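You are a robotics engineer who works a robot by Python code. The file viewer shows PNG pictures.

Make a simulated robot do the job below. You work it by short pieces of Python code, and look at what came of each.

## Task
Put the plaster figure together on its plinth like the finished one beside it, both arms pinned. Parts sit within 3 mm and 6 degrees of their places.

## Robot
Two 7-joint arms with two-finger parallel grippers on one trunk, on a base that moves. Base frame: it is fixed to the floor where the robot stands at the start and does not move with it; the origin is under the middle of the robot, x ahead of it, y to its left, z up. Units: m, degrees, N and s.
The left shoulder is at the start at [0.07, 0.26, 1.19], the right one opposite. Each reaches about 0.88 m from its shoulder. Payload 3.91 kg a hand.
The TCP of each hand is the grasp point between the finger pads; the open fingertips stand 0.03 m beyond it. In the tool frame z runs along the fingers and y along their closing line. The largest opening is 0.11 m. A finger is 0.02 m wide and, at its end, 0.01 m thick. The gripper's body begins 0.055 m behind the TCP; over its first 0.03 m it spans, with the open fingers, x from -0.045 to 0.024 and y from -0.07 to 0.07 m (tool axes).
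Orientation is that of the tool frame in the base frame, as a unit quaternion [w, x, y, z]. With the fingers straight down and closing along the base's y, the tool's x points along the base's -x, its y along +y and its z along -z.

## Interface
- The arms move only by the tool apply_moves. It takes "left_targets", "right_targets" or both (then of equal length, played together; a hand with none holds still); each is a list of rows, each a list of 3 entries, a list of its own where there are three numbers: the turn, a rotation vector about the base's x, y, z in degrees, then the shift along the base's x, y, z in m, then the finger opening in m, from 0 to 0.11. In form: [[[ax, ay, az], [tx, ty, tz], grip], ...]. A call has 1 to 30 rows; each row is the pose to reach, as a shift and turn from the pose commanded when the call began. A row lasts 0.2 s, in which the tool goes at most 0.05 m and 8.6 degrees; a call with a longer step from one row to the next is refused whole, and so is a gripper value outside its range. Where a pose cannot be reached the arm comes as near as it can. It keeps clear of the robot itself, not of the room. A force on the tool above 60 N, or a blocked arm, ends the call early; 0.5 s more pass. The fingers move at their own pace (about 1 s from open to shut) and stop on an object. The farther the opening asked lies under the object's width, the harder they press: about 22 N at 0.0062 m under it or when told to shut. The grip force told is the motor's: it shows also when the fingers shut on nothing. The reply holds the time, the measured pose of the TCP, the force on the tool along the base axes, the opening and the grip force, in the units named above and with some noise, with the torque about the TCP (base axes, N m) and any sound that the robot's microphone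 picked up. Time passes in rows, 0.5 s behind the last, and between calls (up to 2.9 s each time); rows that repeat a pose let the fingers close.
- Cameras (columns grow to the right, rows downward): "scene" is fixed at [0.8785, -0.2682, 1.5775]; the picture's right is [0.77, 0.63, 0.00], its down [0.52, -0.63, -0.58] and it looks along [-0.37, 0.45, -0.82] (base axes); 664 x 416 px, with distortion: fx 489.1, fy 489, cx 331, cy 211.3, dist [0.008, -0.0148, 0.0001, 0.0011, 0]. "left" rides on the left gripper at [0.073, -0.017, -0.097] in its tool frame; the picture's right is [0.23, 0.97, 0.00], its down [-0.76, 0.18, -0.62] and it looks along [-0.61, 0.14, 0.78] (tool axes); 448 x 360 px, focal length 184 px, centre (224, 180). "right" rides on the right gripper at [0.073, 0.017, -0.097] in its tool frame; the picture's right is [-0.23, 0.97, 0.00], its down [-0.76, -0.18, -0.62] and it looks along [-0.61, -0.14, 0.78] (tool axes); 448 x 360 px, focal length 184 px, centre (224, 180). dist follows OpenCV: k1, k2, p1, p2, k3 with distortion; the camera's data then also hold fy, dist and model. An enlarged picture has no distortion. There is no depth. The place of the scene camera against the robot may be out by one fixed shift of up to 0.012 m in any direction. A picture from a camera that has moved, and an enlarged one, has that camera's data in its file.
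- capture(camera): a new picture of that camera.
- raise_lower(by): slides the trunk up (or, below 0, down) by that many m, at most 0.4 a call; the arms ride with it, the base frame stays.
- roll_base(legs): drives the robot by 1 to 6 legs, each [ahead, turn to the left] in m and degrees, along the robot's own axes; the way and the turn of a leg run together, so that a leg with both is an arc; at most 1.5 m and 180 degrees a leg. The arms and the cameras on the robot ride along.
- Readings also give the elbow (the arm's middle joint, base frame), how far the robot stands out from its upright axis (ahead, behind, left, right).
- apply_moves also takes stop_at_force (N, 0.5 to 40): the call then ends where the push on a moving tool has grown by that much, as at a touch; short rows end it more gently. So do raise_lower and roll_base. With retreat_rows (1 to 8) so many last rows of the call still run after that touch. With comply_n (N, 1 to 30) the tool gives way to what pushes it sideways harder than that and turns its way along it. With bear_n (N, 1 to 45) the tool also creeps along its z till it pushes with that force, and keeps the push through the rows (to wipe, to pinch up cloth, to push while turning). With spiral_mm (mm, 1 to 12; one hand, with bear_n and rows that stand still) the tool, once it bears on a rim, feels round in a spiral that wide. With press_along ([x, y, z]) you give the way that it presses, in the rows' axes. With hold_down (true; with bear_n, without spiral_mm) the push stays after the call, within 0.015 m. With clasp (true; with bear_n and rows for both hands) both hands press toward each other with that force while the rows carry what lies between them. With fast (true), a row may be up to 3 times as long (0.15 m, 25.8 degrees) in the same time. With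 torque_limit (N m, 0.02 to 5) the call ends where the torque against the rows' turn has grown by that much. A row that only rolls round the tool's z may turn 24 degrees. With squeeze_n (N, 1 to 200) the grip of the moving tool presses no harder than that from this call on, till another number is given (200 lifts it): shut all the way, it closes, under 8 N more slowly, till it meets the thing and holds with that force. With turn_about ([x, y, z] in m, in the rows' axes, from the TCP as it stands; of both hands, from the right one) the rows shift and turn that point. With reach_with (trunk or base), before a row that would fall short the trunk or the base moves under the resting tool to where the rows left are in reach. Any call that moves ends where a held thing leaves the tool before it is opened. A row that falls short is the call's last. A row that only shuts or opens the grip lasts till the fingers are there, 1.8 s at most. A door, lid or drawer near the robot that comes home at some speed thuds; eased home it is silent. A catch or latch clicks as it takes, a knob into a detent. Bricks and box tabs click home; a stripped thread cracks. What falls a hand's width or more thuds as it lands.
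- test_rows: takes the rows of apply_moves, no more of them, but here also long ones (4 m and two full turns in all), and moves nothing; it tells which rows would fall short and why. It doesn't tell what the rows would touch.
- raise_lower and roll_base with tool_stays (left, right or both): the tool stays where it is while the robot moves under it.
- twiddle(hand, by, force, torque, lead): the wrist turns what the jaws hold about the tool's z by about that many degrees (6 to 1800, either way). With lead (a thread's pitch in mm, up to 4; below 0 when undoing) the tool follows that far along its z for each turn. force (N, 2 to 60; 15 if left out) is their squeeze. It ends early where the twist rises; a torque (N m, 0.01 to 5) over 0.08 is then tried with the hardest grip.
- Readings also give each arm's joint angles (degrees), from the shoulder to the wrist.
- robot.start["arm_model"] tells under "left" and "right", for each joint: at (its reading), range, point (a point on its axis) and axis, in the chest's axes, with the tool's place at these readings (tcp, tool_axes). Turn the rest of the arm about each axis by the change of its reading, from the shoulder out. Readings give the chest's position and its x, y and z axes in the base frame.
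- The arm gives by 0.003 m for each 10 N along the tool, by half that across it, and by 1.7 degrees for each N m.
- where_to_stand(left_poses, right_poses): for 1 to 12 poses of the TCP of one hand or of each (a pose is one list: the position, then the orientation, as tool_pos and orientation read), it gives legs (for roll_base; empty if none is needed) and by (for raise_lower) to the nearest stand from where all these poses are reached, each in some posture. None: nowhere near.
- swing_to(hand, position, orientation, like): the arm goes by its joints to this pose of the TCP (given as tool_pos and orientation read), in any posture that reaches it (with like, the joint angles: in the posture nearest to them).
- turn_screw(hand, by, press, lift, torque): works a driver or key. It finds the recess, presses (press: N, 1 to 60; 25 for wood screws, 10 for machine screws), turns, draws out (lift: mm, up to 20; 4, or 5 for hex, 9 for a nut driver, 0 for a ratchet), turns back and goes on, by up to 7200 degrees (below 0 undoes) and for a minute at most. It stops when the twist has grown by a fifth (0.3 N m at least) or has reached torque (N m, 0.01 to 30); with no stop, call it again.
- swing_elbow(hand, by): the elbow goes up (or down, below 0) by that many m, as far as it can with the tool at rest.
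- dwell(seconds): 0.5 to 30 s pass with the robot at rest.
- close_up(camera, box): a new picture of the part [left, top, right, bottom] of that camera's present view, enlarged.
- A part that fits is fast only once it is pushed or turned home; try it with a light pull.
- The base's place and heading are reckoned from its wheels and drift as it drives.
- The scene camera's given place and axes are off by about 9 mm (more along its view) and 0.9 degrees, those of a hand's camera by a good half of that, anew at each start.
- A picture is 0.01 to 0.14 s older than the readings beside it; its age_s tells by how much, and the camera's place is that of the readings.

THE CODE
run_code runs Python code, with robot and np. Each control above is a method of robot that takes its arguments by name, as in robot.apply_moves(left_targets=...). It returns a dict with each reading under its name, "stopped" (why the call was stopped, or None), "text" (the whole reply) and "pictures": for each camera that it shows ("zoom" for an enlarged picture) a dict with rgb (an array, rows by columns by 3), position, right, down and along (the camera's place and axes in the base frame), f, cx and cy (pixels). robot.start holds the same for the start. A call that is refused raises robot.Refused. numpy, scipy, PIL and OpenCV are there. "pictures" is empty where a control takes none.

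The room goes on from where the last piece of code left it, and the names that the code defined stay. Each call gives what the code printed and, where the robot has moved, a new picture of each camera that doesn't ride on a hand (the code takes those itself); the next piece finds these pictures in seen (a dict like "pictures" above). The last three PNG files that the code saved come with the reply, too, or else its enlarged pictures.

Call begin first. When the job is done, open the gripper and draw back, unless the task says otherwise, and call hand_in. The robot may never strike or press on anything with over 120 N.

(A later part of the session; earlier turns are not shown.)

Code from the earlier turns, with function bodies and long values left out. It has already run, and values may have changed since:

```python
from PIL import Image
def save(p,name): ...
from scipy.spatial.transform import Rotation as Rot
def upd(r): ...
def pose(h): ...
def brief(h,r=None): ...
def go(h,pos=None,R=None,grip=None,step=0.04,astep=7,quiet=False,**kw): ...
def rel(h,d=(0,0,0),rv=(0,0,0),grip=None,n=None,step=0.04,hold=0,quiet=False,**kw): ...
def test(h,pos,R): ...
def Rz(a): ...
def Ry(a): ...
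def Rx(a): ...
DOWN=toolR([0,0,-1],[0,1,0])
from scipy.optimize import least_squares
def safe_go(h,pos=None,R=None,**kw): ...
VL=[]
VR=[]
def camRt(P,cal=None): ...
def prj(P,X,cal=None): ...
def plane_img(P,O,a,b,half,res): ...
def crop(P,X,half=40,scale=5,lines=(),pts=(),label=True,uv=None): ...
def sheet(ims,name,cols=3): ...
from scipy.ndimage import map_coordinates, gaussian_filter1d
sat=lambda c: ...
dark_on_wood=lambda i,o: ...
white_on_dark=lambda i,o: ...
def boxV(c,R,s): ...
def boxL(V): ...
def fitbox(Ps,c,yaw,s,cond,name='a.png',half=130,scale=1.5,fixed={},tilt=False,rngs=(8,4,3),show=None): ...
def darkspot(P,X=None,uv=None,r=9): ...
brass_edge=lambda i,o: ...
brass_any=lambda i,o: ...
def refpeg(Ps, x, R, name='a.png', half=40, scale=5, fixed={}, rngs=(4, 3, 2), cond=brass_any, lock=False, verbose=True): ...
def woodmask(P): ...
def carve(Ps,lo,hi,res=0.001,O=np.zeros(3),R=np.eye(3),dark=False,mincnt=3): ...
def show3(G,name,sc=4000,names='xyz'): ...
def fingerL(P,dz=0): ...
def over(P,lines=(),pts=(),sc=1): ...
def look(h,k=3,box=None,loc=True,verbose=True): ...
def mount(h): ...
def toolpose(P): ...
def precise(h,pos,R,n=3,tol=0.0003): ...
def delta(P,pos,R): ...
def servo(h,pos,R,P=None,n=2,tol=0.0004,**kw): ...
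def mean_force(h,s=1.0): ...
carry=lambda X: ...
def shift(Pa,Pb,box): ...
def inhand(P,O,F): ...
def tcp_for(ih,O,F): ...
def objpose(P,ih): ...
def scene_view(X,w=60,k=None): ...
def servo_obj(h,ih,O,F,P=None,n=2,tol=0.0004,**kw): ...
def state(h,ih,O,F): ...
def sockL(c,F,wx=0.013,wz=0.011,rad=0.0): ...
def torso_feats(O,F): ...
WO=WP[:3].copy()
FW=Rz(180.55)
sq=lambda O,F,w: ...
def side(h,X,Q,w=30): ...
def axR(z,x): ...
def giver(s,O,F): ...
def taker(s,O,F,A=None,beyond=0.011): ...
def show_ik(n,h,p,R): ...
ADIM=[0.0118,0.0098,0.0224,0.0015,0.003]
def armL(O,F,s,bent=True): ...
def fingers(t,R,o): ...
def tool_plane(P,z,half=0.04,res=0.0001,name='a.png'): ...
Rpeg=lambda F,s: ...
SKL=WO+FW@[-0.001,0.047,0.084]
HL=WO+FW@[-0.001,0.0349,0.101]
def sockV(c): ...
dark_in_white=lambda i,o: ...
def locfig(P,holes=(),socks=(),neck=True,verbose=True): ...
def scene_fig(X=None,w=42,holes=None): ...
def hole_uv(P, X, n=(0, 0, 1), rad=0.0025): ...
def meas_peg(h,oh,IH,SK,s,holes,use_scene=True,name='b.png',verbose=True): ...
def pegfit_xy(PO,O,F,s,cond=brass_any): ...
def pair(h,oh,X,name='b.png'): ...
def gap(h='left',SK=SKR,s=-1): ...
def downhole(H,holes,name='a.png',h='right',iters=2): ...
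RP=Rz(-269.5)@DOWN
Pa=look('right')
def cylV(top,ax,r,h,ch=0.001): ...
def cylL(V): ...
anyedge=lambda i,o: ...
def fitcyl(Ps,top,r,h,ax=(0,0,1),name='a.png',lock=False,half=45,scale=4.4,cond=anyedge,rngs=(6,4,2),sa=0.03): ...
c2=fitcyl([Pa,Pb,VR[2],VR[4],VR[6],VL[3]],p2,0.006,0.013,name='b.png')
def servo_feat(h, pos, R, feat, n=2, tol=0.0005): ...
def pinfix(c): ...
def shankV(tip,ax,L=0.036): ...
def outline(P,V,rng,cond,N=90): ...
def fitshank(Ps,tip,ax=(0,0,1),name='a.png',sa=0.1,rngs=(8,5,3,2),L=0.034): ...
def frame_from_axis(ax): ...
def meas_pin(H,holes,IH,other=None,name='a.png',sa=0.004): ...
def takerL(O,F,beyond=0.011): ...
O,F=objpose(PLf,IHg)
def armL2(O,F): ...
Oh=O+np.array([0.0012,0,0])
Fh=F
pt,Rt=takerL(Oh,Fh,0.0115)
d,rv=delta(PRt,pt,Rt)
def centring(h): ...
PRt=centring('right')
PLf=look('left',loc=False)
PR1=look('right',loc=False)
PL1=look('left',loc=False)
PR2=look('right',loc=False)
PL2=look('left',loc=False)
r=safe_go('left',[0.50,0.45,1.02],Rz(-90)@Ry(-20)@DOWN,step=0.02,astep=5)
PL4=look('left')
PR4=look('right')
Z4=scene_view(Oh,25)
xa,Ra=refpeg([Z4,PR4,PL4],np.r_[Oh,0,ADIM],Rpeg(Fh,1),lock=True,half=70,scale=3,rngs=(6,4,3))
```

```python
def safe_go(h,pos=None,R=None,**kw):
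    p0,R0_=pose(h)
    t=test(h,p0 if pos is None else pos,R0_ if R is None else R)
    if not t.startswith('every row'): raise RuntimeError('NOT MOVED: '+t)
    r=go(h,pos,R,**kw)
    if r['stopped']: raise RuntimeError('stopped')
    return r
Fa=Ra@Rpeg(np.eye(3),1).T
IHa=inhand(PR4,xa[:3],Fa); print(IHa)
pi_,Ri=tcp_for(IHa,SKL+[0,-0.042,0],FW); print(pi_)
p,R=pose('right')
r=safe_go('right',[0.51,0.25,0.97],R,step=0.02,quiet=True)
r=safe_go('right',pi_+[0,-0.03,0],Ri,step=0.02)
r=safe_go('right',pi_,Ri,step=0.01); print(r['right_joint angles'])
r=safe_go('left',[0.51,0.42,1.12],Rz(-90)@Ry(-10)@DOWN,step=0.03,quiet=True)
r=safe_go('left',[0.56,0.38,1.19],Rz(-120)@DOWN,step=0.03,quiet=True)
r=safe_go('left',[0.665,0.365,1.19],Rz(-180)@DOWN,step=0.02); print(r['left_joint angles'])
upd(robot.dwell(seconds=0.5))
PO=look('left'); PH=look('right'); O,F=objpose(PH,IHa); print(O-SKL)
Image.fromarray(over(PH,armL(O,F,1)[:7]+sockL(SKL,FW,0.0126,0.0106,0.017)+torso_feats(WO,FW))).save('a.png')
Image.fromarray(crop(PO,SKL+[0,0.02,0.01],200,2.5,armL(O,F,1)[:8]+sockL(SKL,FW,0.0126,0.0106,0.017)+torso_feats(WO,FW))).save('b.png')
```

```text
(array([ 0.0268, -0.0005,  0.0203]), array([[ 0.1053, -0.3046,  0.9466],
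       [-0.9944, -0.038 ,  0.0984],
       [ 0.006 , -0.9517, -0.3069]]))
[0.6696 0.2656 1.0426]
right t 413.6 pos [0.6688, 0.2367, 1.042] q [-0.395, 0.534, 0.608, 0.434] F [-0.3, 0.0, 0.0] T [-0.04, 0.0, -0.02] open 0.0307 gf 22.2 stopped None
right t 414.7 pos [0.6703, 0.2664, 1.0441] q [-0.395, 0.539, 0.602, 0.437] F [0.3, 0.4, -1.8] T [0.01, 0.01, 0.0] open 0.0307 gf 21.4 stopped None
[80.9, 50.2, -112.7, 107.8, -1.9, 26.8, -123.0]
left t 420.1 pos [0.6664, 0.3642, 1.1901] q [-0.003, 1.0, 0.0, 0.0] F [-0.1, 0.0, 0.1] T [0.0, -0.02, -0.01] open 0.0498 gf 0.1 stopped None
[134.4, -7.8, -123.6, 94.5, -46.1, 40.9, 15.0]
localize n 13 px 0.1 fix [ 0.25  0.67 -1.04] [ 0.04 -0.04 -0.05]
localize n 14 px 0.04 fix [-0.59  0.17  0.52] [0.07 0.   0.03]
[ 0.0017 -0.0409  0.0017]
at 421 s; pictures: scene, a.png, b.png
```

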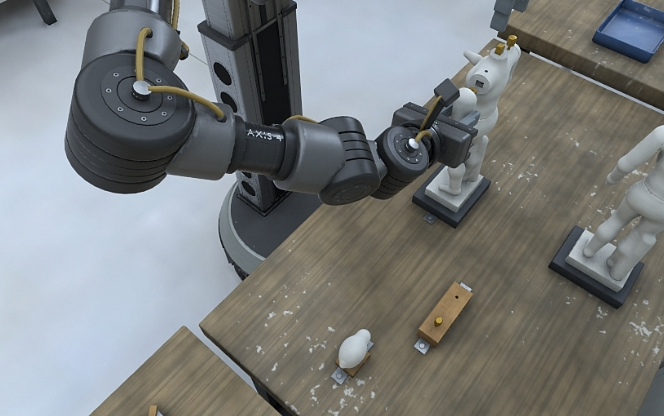

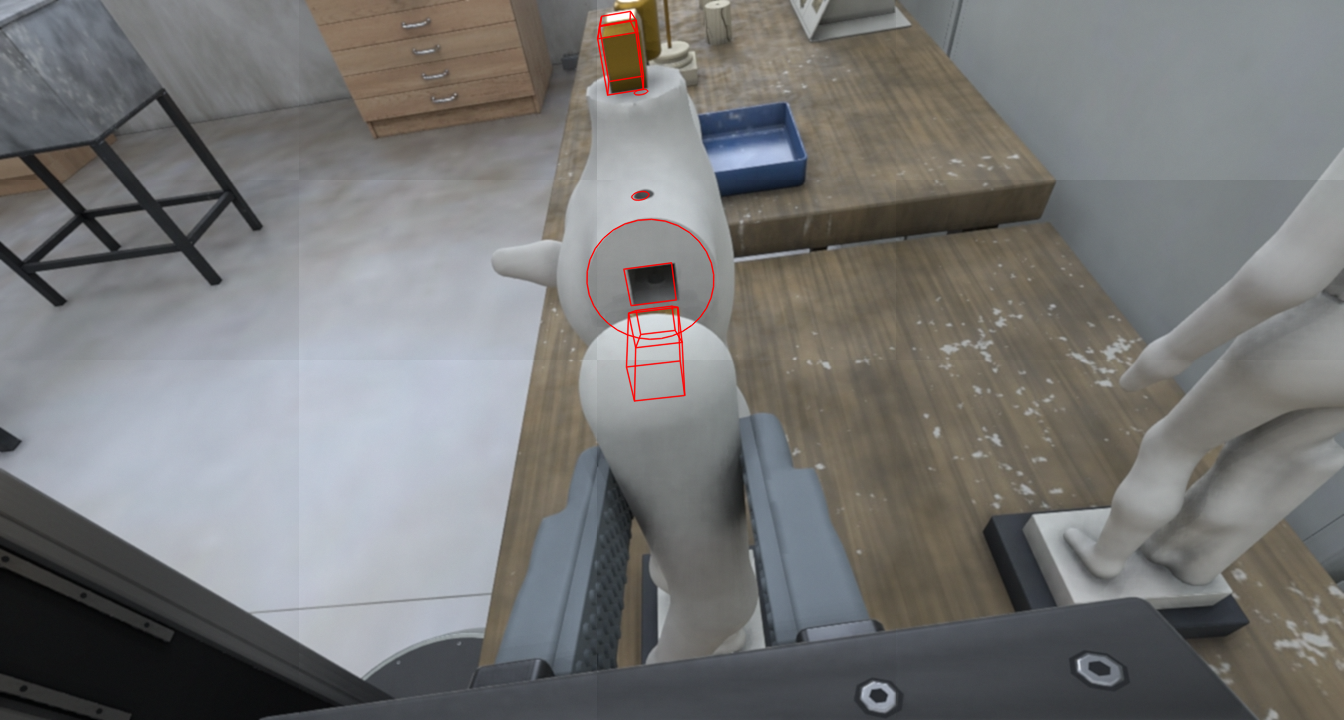

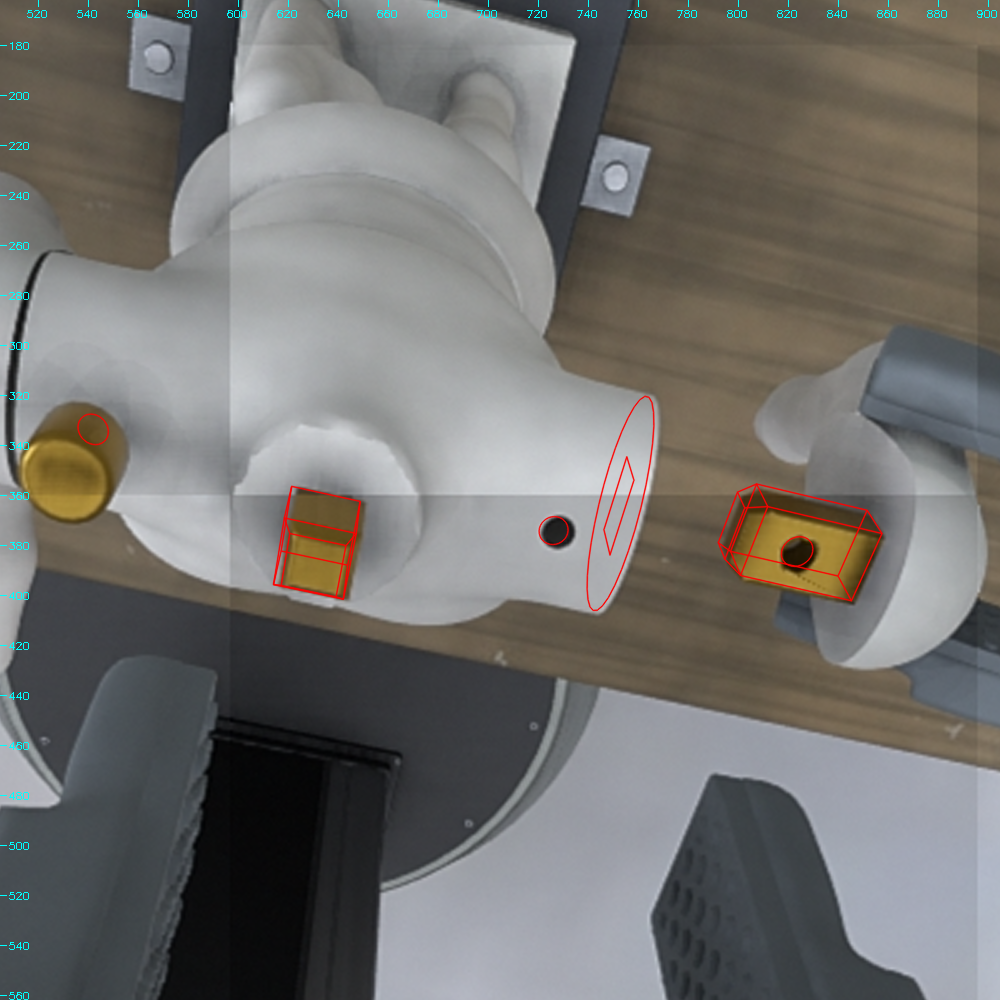

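```python
def meas2(name='b.png'):
    PO=look('left',verbose=False); locfig(PO,[HL],verbose=False); PH=look('right',verbose=False)
    V=sockV(SKL); ray_=SKL-camRt(PH)[1]; ray_/=np.linalg.norm(ray_); f0_=PH['fix'].copy()
    e1=np.cross(ray_,[0,0,1]); e1/=np.linalg.norm(e1); e2=np.cross(ray_,e1)
    uv=np.array(darkspot(PH,HL,r=15))
    def f(y): PH['fix']=f0_+np.r_[y[0]*e1+y[1]*e2,0,0,0]; return prj(PH,HL)-uv
    f(least_squares(f,np.zeros(2),x_scale=0.001).x)
    O,F=objpose(PH,IHa); a=FW.T@(O-SKL)*1000
    O3,n=pegfit_xy(PO,O,F,1); b=FW.T@(O3-SKL)*1000
    rr=HL-camRt(PH)[1]; O4=O+rr*(O3-O)[1]/rr[1]; O5,n=pegfit_xy(PO,O4,F,1)
    print('  own',a.round(2),'top view',b.round(2),'joined',(FW.T@(O5-SKL)*1000).round(2),'rot',Rot.from_matrix(F@FW.T).as_rotvec(degrees=True).round(2),n)
    L=armL(O5,F,1)[:8]+sockL(SKL,FW,0.0126,0.0106,0.017)+torso_feats(WO,FW)
    sheet([crop(PO,SKL,90,4,L,label=False),crop(PH,SKL,100,3.6,sockL(SKL,FW,0.0126,0.0106,0.017)+torso_feats(WO,FW),label=False)],name,2)
    return O5,F,PH,PO
O2,F,PH,PO=meas2()
r=rel('right',SKL+FW@[0,0.031,0]-O2,n=5,hold=1,stop_at_force=2.5)
O2,F,PH,PO=meas2()
r=rel('right',SKL+FW@[0,0.025,0]-O2,n=5,hold=1,stop_at_force=2.5)
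O2,F,PH,PO=meas2()
```

```text
own [-0.38 41.13  1.66] top view [-0.71 40.95  1.66] joined [-0.68 40.98  1.57] rot [ 0.08 -0.06 -0.46] 132
right t 422.0 pos [0.6682, 0.275, 1.0423] q [-0.396, 0.538, 0.602, 0.437] F [0.2, -0.1, -0.7] T [0.01, -0.02, -0.01] open 0.0307 gf 21.4 stopped None
  own [ 1.12 31.52 -0.21] top view [ 0.76 31.51 -0.21] joined [ 0.76 31.49 -0.21] rot [ 0.11 -0.11 -0.46] 131
right t 423.5 pos [0.6693, 0.2818, 1.0423] q [-0.396, 0.538, 0.602, 0.437] F [-1.6, -0.8, -0.9] T [-0.02, -0.01, -0.01] open 0.0307 gf 21.7 stopped None
  own [ 0.51 24.74  0.17] top view [ 0.21 24.56  0.17] joined [ 0.25 24.59  0.08] rot [ 0.08 -0.06 -0.44] 115
at 423 s; pictures: scene, b.png
```

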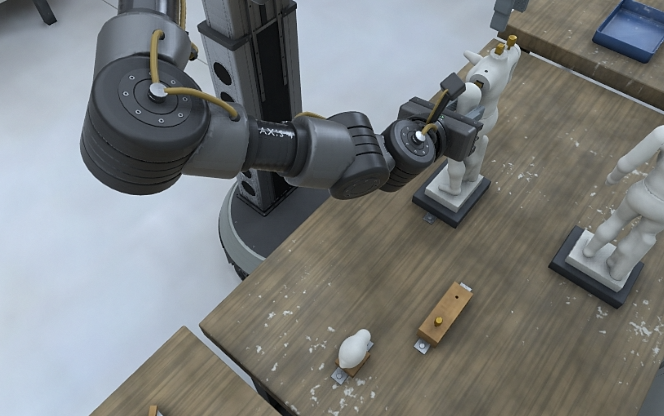

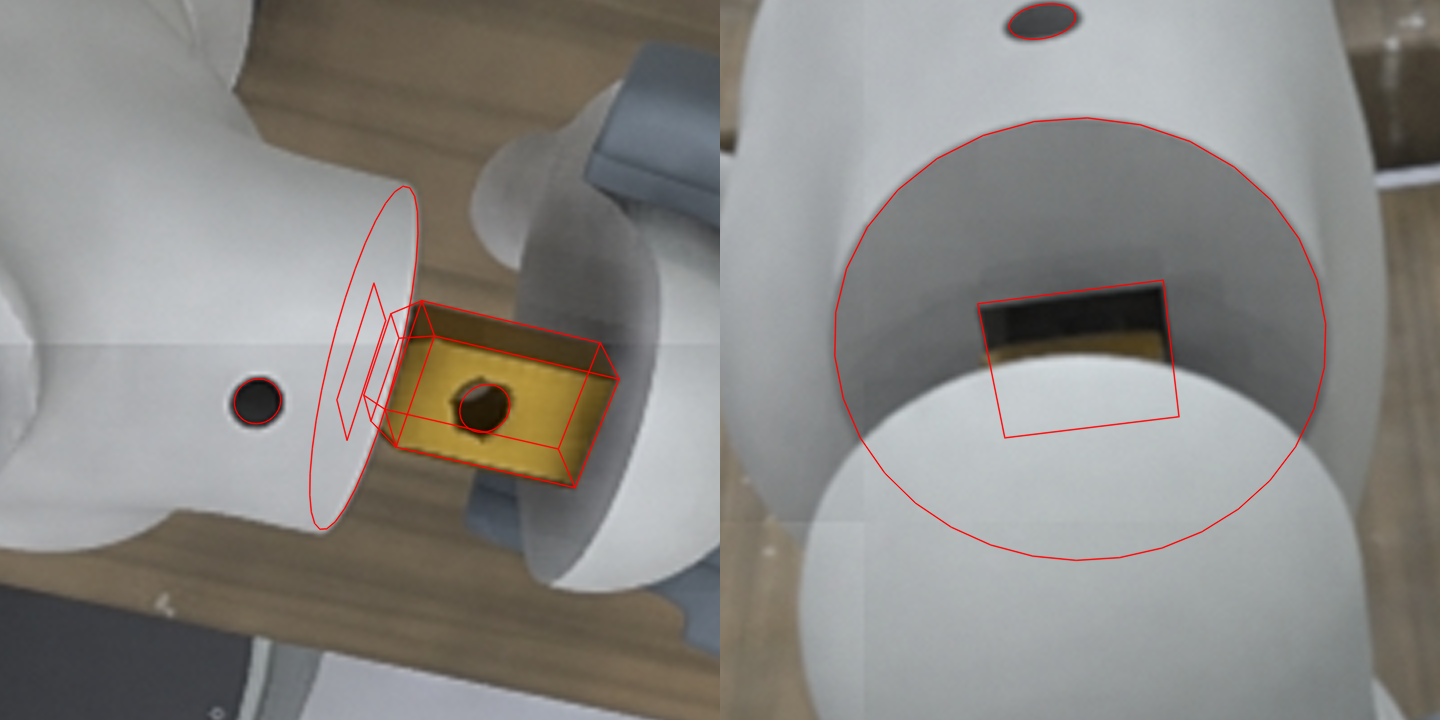

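```python
def pair(h,oh,X,name='b.png'):
    PO=look(oh,verbose=False); locfig(PO,[HL],verbose=True); PH=look(h,verbose=False)
    sheet([crop(PO,X,100,4,torso_feats(WO,FW),label=False),crop(PH,X,130,3,label=False)],name,2); return PH,PO
f0=mean_force('right',1); print(f0)
r=rel('right',(0.0003,0.007,-0.0002),n=7,hold=1,stop_at_force=2.5); print(mean_force('right',1)-f0)
if not r['stopped']:
    r=rel('right',(0,0.013,0),n=13,hold=1,stop_at_force=2.5); print(mean_force('right',1)-f0)
PH,PO=pair('right','left',SKL)
```

```text
[-0.03 -0.01 -0.98]
right t 426.2 pos [0.6696, 0.2875, 1.0416] q [-0.396, 0.538, 0.602, 0.437] F [0.0, -0.6, -1.0] T [0.0, -0.02, 0.04] open 0.0307 gf 21.8 stopped None
[-0.35 -0.21 -0.23]
right t 430.2 pos [0.6694, 0.3024, 1.0415] q [-0.397, 0.538, 0.602, 0.437] F [0.5, -0.2, -1.0] T [0.01, 0.01, -0.03] open 0.0307 gf 21.8 stopped None
[-0.08 -0.13  0.19]
  locfig left [-0.47  1.57 -1.48] [-0.04 -0.08 -0.12] holes [[-0.0, 0.1]] edges [(54, 0.24)]
at 431 s; pictures: scene, b.png
```

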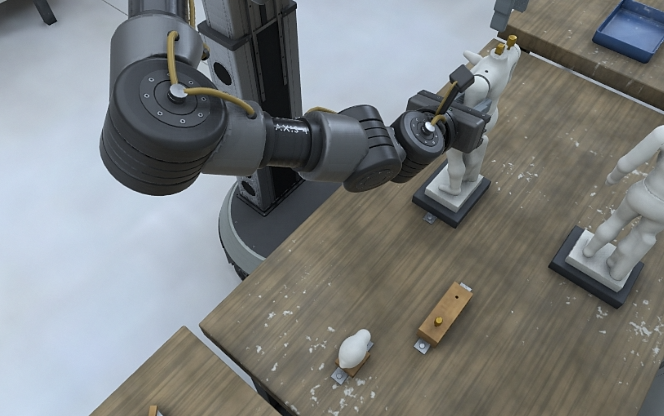

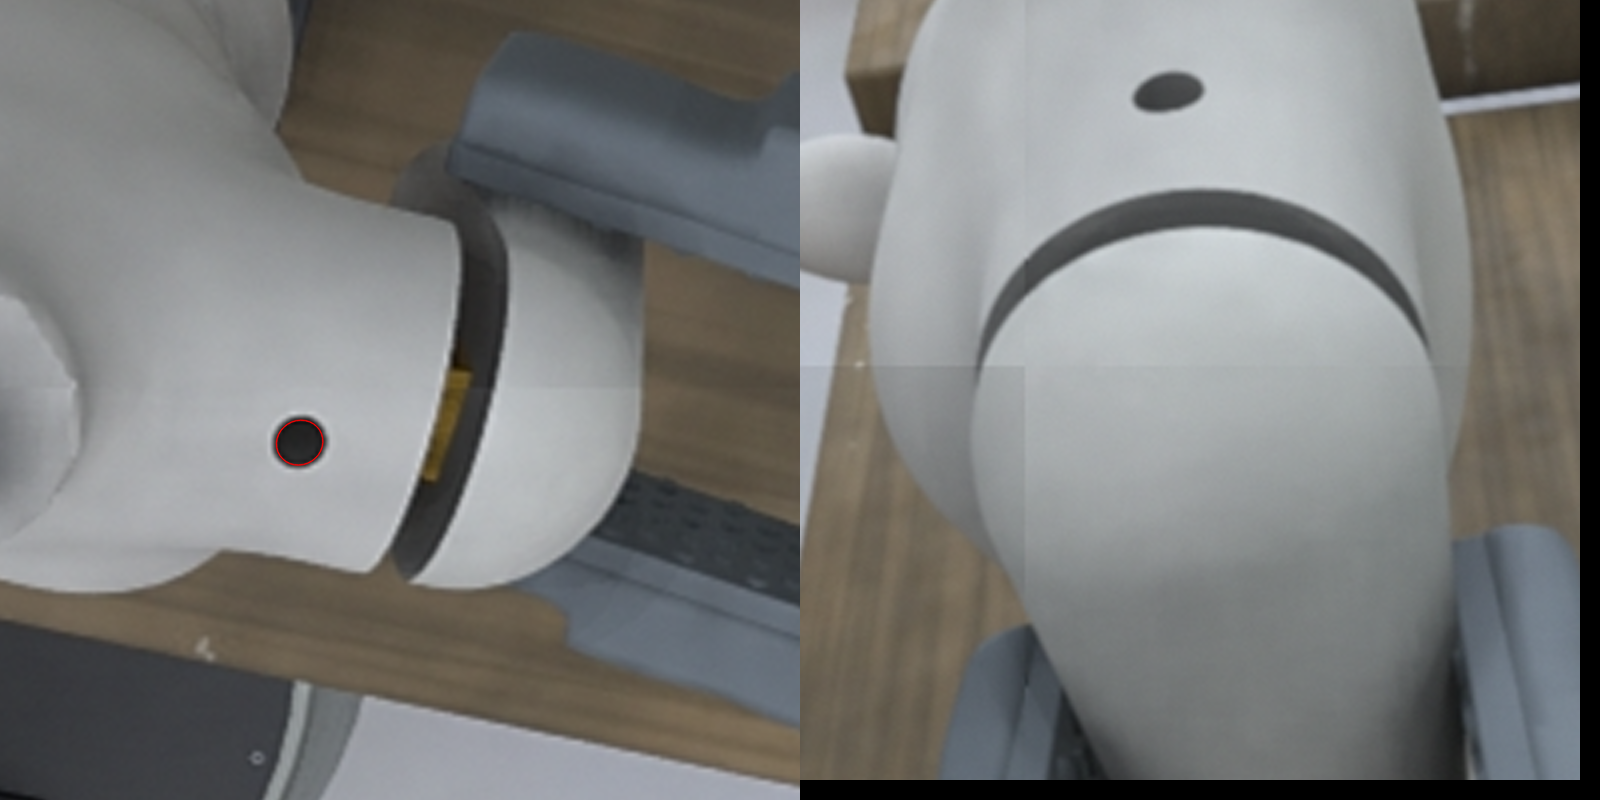

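```python
r=rel('right',(0,0.0048,0),n=8,hold=1,stop_at_force=2.5); print(mean_force('right',1)-f0)
PH,PO=pair('right','left',SKL)
```

```text
right t 433.7 pos [0.6697, 0.3061, 1.0415] q [-0.396, 0.538, 0.602, 0.437] F [0.2, -2.1, -1.3] T [-0.07, -0.02, 0.0] open 0.0307 gf 22.3 stopped None
[ 0.23 -1.74 -0.4 ]
  locfig left [-0.42  1.12 -1.5 ] [ 0.01 -0.09 -0.11] holes [[-0.1, 0.3]] edges [(54, 0.23)]
at 435 s; pictures: scene, b.png
```

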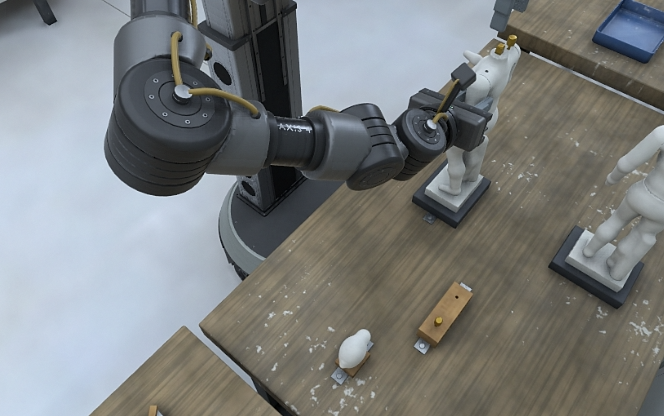

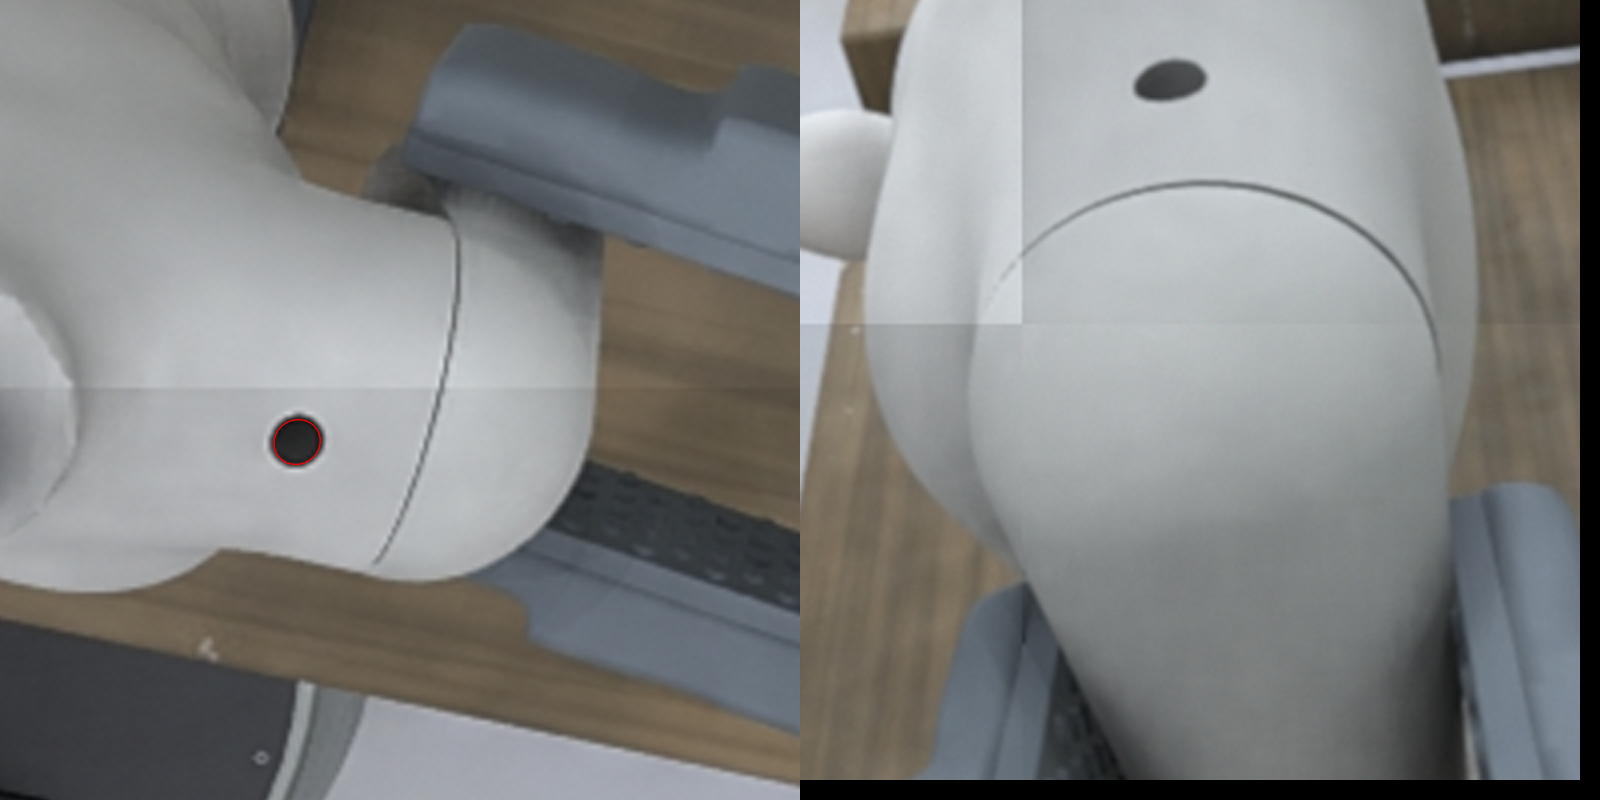

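```python
rel('right',grip=0.037,n=1)
PH,PO=pair('right','left',SKL,'a.png')
upd(robot.dwell(seconds=8))
PH,PO=pair('right','left',SKL,'b.png')
```

```text
right t 435.5 pos [0.6698, 0.3078, 1.0424] q [-0.396, 0.538, 0.603, 0.437] F [0.3, 0.1, 0.3] T [0.01, 0.01, -0.01] open 0.0365 gf 0.1 stopped None
  locfig left [-0.53  1.26 -1.37] [-0.01 -0.09 -0.15] holes [[-0.1, 0.5]] edges [(53, 0.06)]
  locfig left [-0.55  1.21 -1.43] [-0.   -0.09 -0.15] holes [[-0.1, 0.4]] edges [(52, 0.03)]
at 444 s; pictures: scene, a.png, b.png
```

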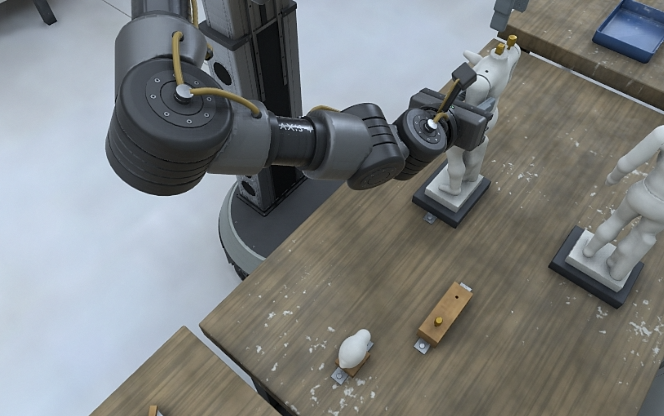

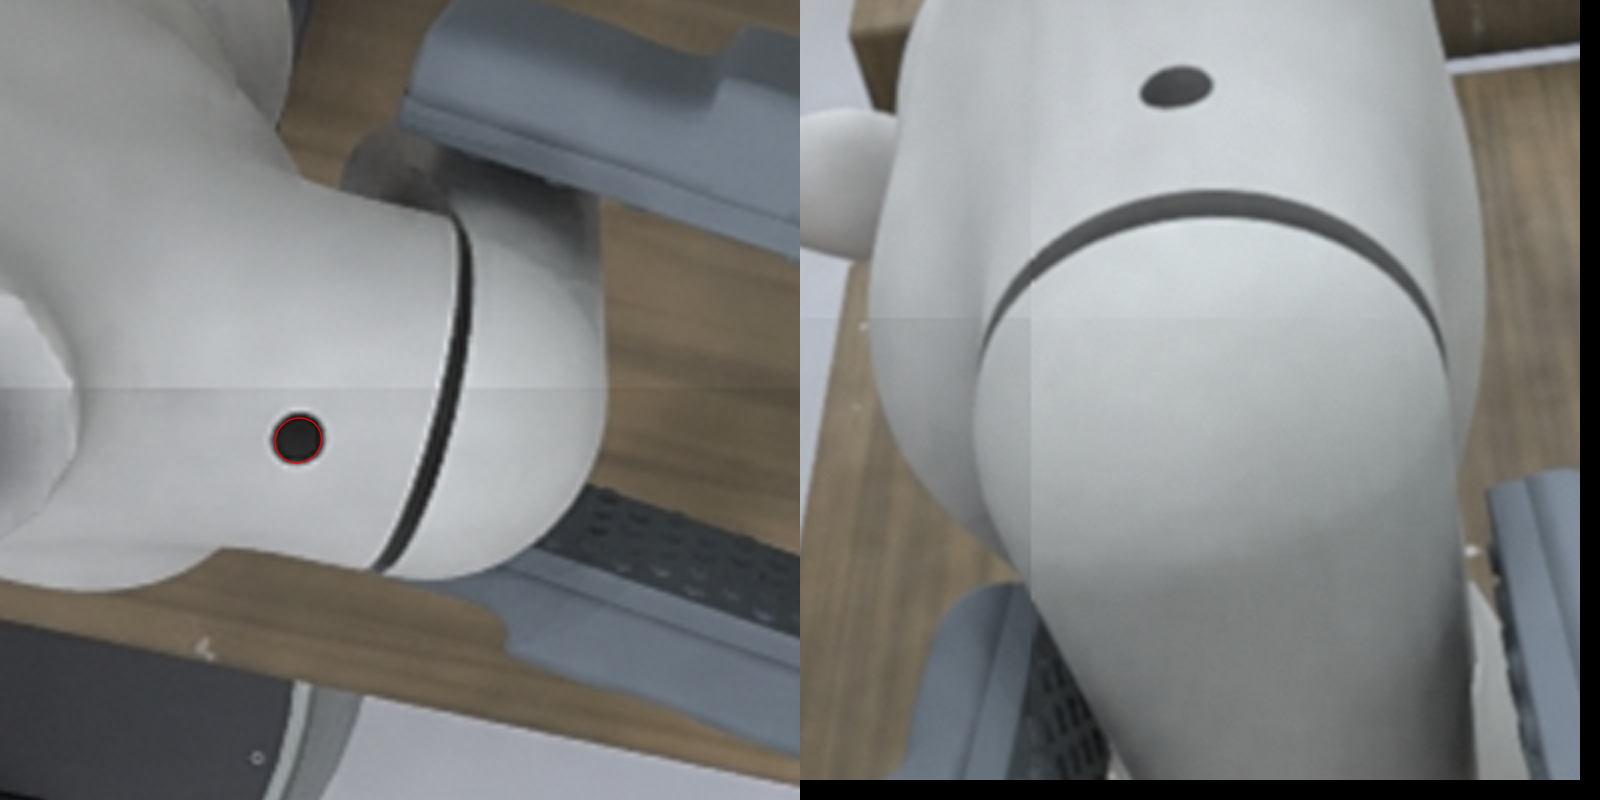

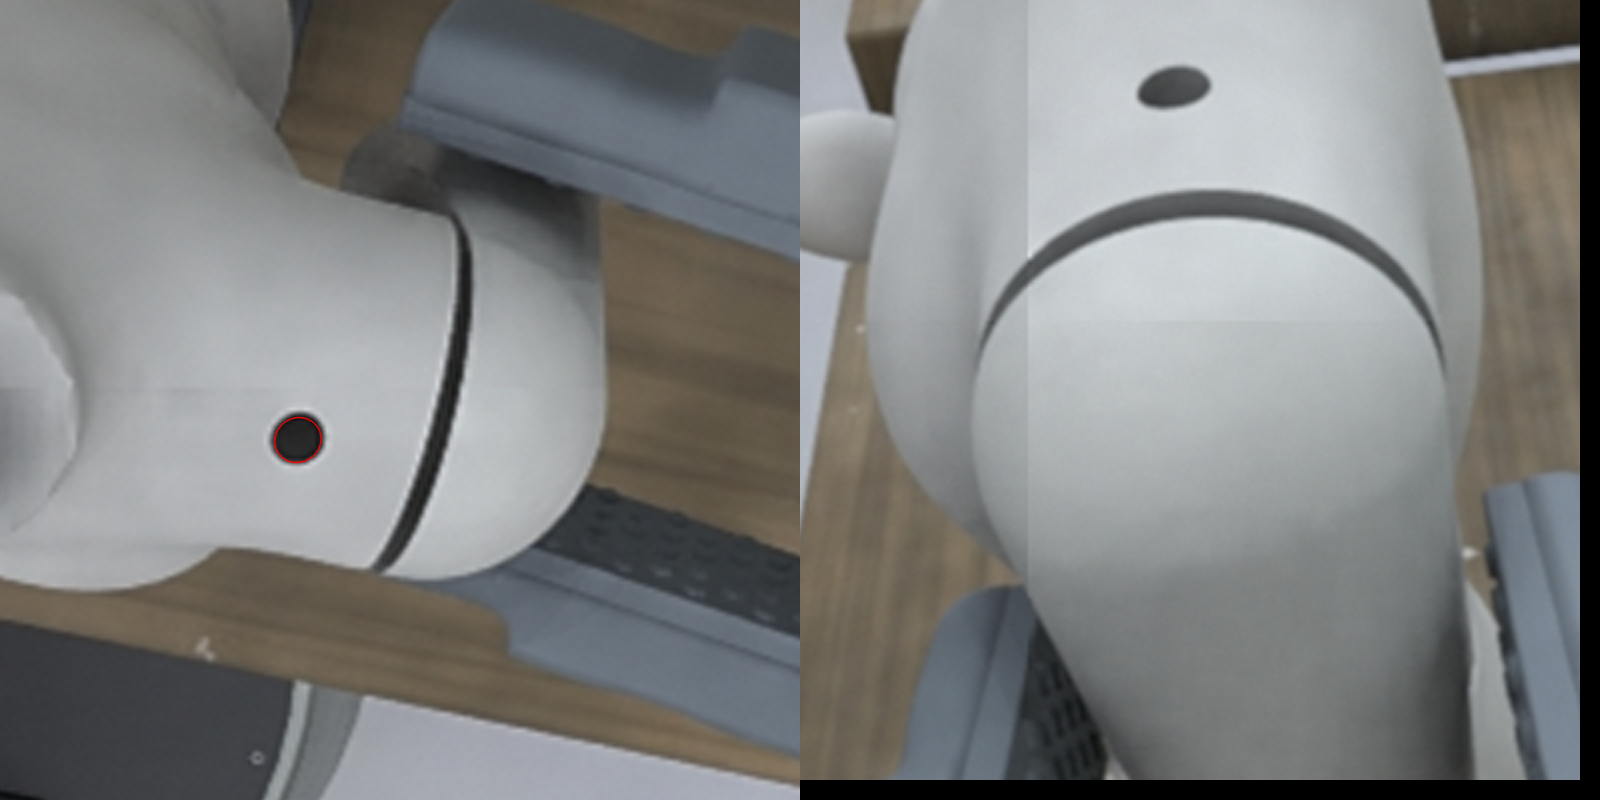

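```python
rel('right',grip=0.055,n=1,quiet=True)
rel('right',(0,-0.07,0.012),n=7,stop_at_force=2.5)
p,R=pose('right')
r=safe_go('right',[0.66,0.14,1.08],R,step=0.03,quiet=True)
r=safe_go('right',[0.68,0.12,1.06],Rz(-90)@DOWN,step=0.03,astep=6,quiet=True)
r=safe_go('right',[0.72,0.10,1.02],Rz(-200)@DOWN,step=0.03,quiet=True)
r=safe_go('right',[0.76,0.10,0.96],RP,step=0.03); print(r['right_joint angles'])
r=safe_go('left',[0.60,0.48,1.20],Rz(-110)@DOWN,step=0.03,quiet=True)
r=safe_go('left',[0.56,0.52,1.13],Rz(-50)@Ry(-30)@DOWN,step=0.03,quiet=True)
rel('left',grip=0.11,n=1,quiet=True)
print(test('left',[0.54,0.48,1.10],Rz(-45)@Ry(-55)@DOWN))
```

```text
right t 447.7 pos [0.6688, 0.2373, 1.0545] q [-0.396, 0.538, 0.602, 0.437] F [0.0, 0.0, -0.5] T [-0.03, 0.0, -0.04] open 0.0549 gf 0.1 stopped None
right t 458.4 pos [0.76, 0.1004, 0.9593] q [0.001, 0.71, -0.704, 0.002] F [0.4, 0.2, -0.3] T [0.0, 0.0, -0.01] open 0.0549 gf 0.1 stopped None
[93.4, 32.2, -111.7, 85.7, -70.4, 4.1, 53.4]
Traceback (most recent call last):
  File "code98", line 10, in <module>
    r=safe_go('left',[0.56,0.52,1.13],Rz(-50)@Ry(-30)@DOWN,step=0.03,quiet=True)
  File "code93", line 5, in safe_go
    if not t.startswith('every row'): raise RuntimeError('NOT MOVED: '+t)
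                                      ^^^^^^^^^^^^^^^^^^^^^^^^^^^^^^^^^^^
RuntimeError: NOT MOVED: left hand would fall short: row 4, 5 (row 4: joint 4 at its end (1 is at the shoulder); short by 0.003 m and 2.0 degrees; the last pose is in reach with the trunk moved by -0.15 m; with reach_with the robot looks for a place from which the rows are in reach)
at 461 s; pictures: scene
```

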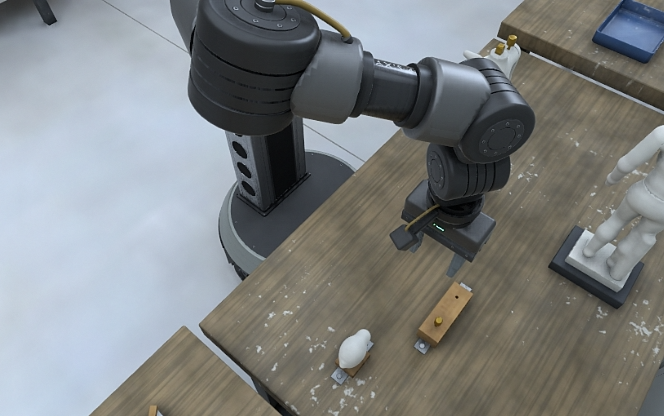

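```python
r=safe_go('left',[0.68,0.58,1.18],Rz(-110)@DOWN,step=0.03,quiet=True)
r=safe_go('left',[0.75,0.54,1.11],Rz(-115)@Ry(-55)@DOWN,step=0.03); print(r['left_joint angles'],r['left_elbow'])
rel('left',grip=0.11,n=1,quiet=True); rel('right',grip=0.03,n=1,quiet=True)
r=safe_go('right',c2[:3]+[0,0,0.05],RP,step=0.02); upd(robot.dwell(seconds=0.5))
Pb=look('right'); Z=scene_view(c2[:3],20)
c2b=fitcyl([Pa,Pb,VR[2],VR[4],VR[6],VL[3],Z],c2[:3],0.0061,0.014,name='b.png',ax=(c2[3],c2[4],1))
gp=c2b[:3]+[-0.0002,0.0002,0.0145]
P=servo_feat('right',gp,RP,pinfix(c2b),n=2)
Image.fromarray(crop(P,c2b[:3],130,3,cylL(cylV(c2b[:3],[c2b[3],c2b[4],1],c2b[5],c2b[6])))).save('a.png')
```

```text
left t 464.7 pos [0.7502, 0.5407, 1.1103] q [0.248, 0.748, 0.477, -0.39] F [0.1, 0.2, -0.4] T [-0.02, -0.01, 0.0] open 0.0498 gf 0.1 stopped None
[101.2, 33.0, -116.4, 78.9, -34.9, 61.3, 45.6] [0.5867, 0.8286, 1.3408]
right t 468.8 pos [0.8066, 0.0962, 0.8315] q [0.002, 0.711, -0.703, 0.001] F [-0.4, 0.4, 1.4] T [-0.02, 0.0, 0.04] open 0.0296 gf 0.2 stopped None
localize: few points 1
top [0.8066 0.0974 0.779 ] lean [ 1.2  -1.56] r,h [ 6.37 13.55] [(56, 0.46), (38, 1.01), (52, 0.26), (55, 0.26), (54, 0.46), (56, 0.27), (48, 0.27)]
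  err mm [ -0.86  -2.   -35.47] deg [ 0.17  0.03 -0.12]
  err mm [ 1.1   0.22 -0.7 ] deg [ 0.04 -0.27  0.11]
  err mm [-0.07  0.03 -0.14] deg [-0.05 -0.23  0.06]
at 472 s; pictures: scene, b.png, a.png
```

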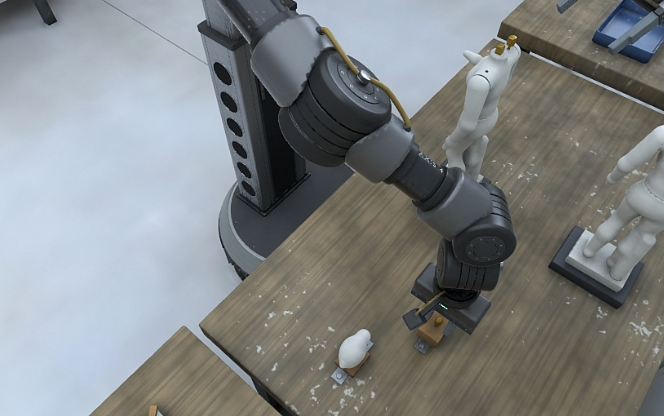

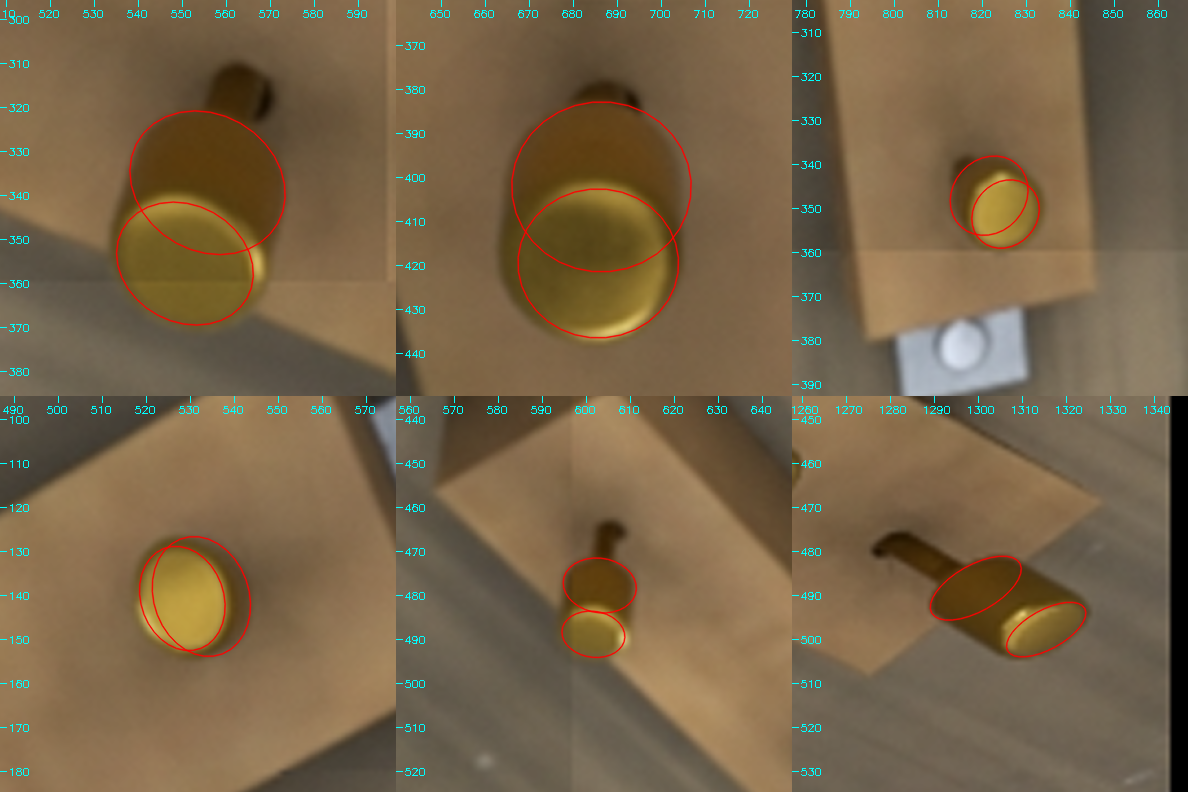

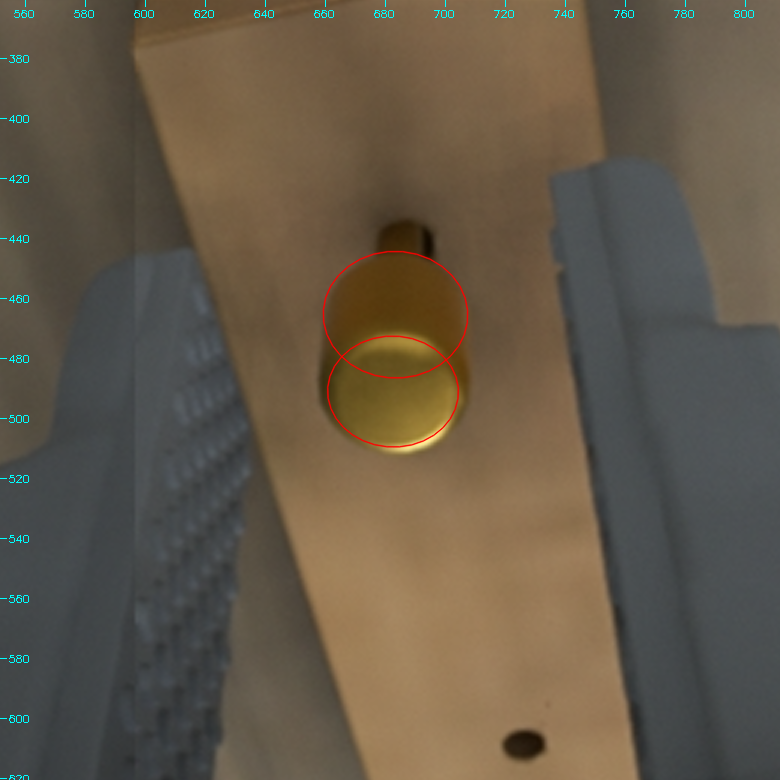

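```python
rel('right',grip=0.017,n=1,quiet=True); r=rel('right',grip=0.0,n=1,hold=2)
assert 0.01<r['right_opening']<0.013
r=rel('right',(0,0,0.045),n=9,hold=1,stop_at_force=5)
RP2=Rx(-1.5)@RP
r=safe_go('right',[0.78,0.11,1.0],RP,step=0.03,quiet=True)
r=safe_go('right',[0.70,0.20,1.19],RP,step=0.03,quiet=True)
r=safe_go('right',[0.665,0.335,1.19],RP2,step=0.02)
r=safe_go('right',HL+[0,0,0.085],RP2,step=0.01); print(r['right_joint angles'],r['right_elbow'])
upd(robot.dwell(seconds=0.5))
PR=look('right'); PLf=look('left')
Z=scene_view(HL+[0,0,0.025],35)
save(PR,'a.png'); Image.fromarray(over(PLf,torso_feats(WO,FW))[::-1,::-1]).save('b.png'); Image.fromarray(over(Z,torso_feats(WO,FW),sc=2)).save('c.png')
```

```text
right t 473.4 pos [0.8073, 0.0951, 0.7943] q [-0.003, 0.709, -0.705, -0.001] F [-1.7, 0.4, 0.5] T [0.04, 0.05, -0.01] open 0.0119 gf 21.8 stopped None
right t 475.8 pos [0.8065, 0.0954, 0.8402] q [-0.002, 0.709, -0.705, -0.001] F [-0.4, -0.2, -0.4] T [0.0, 0.01, 0.0] open 0.0119 gf 22.3 stopped None
right t 481.7 pos [0.665, 0.3368, 1.1902] q [0.007, 0.711, -0.703, 0.008] F [-0.3, 0.3, -0.3] T [0.01, 0.01, 0.0] open 0.0119 gf 22.1 stopped None
right t 482.9 pos [0.6662, 0.3461, 1.1639] q [0.013, 0.71, -0.704, 0.011] F [-0.6, 0.5, 0.0] T [0.0, -0.03, 0.01] open 0.0119 gf 22.0 stopped None
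[121.2, 4.0, -109.9, 101.2, -68.8, 27.6, 96.1] [0.5908, 0.1339, 1.4923]
localize n 11 px 0.11 fix [ 0.14 -0.83  1.27] [-0.13 -0.09 -0.03]
localize: few points 0
at 483 s; pictures: scene, a.png, b.png, c.png
```

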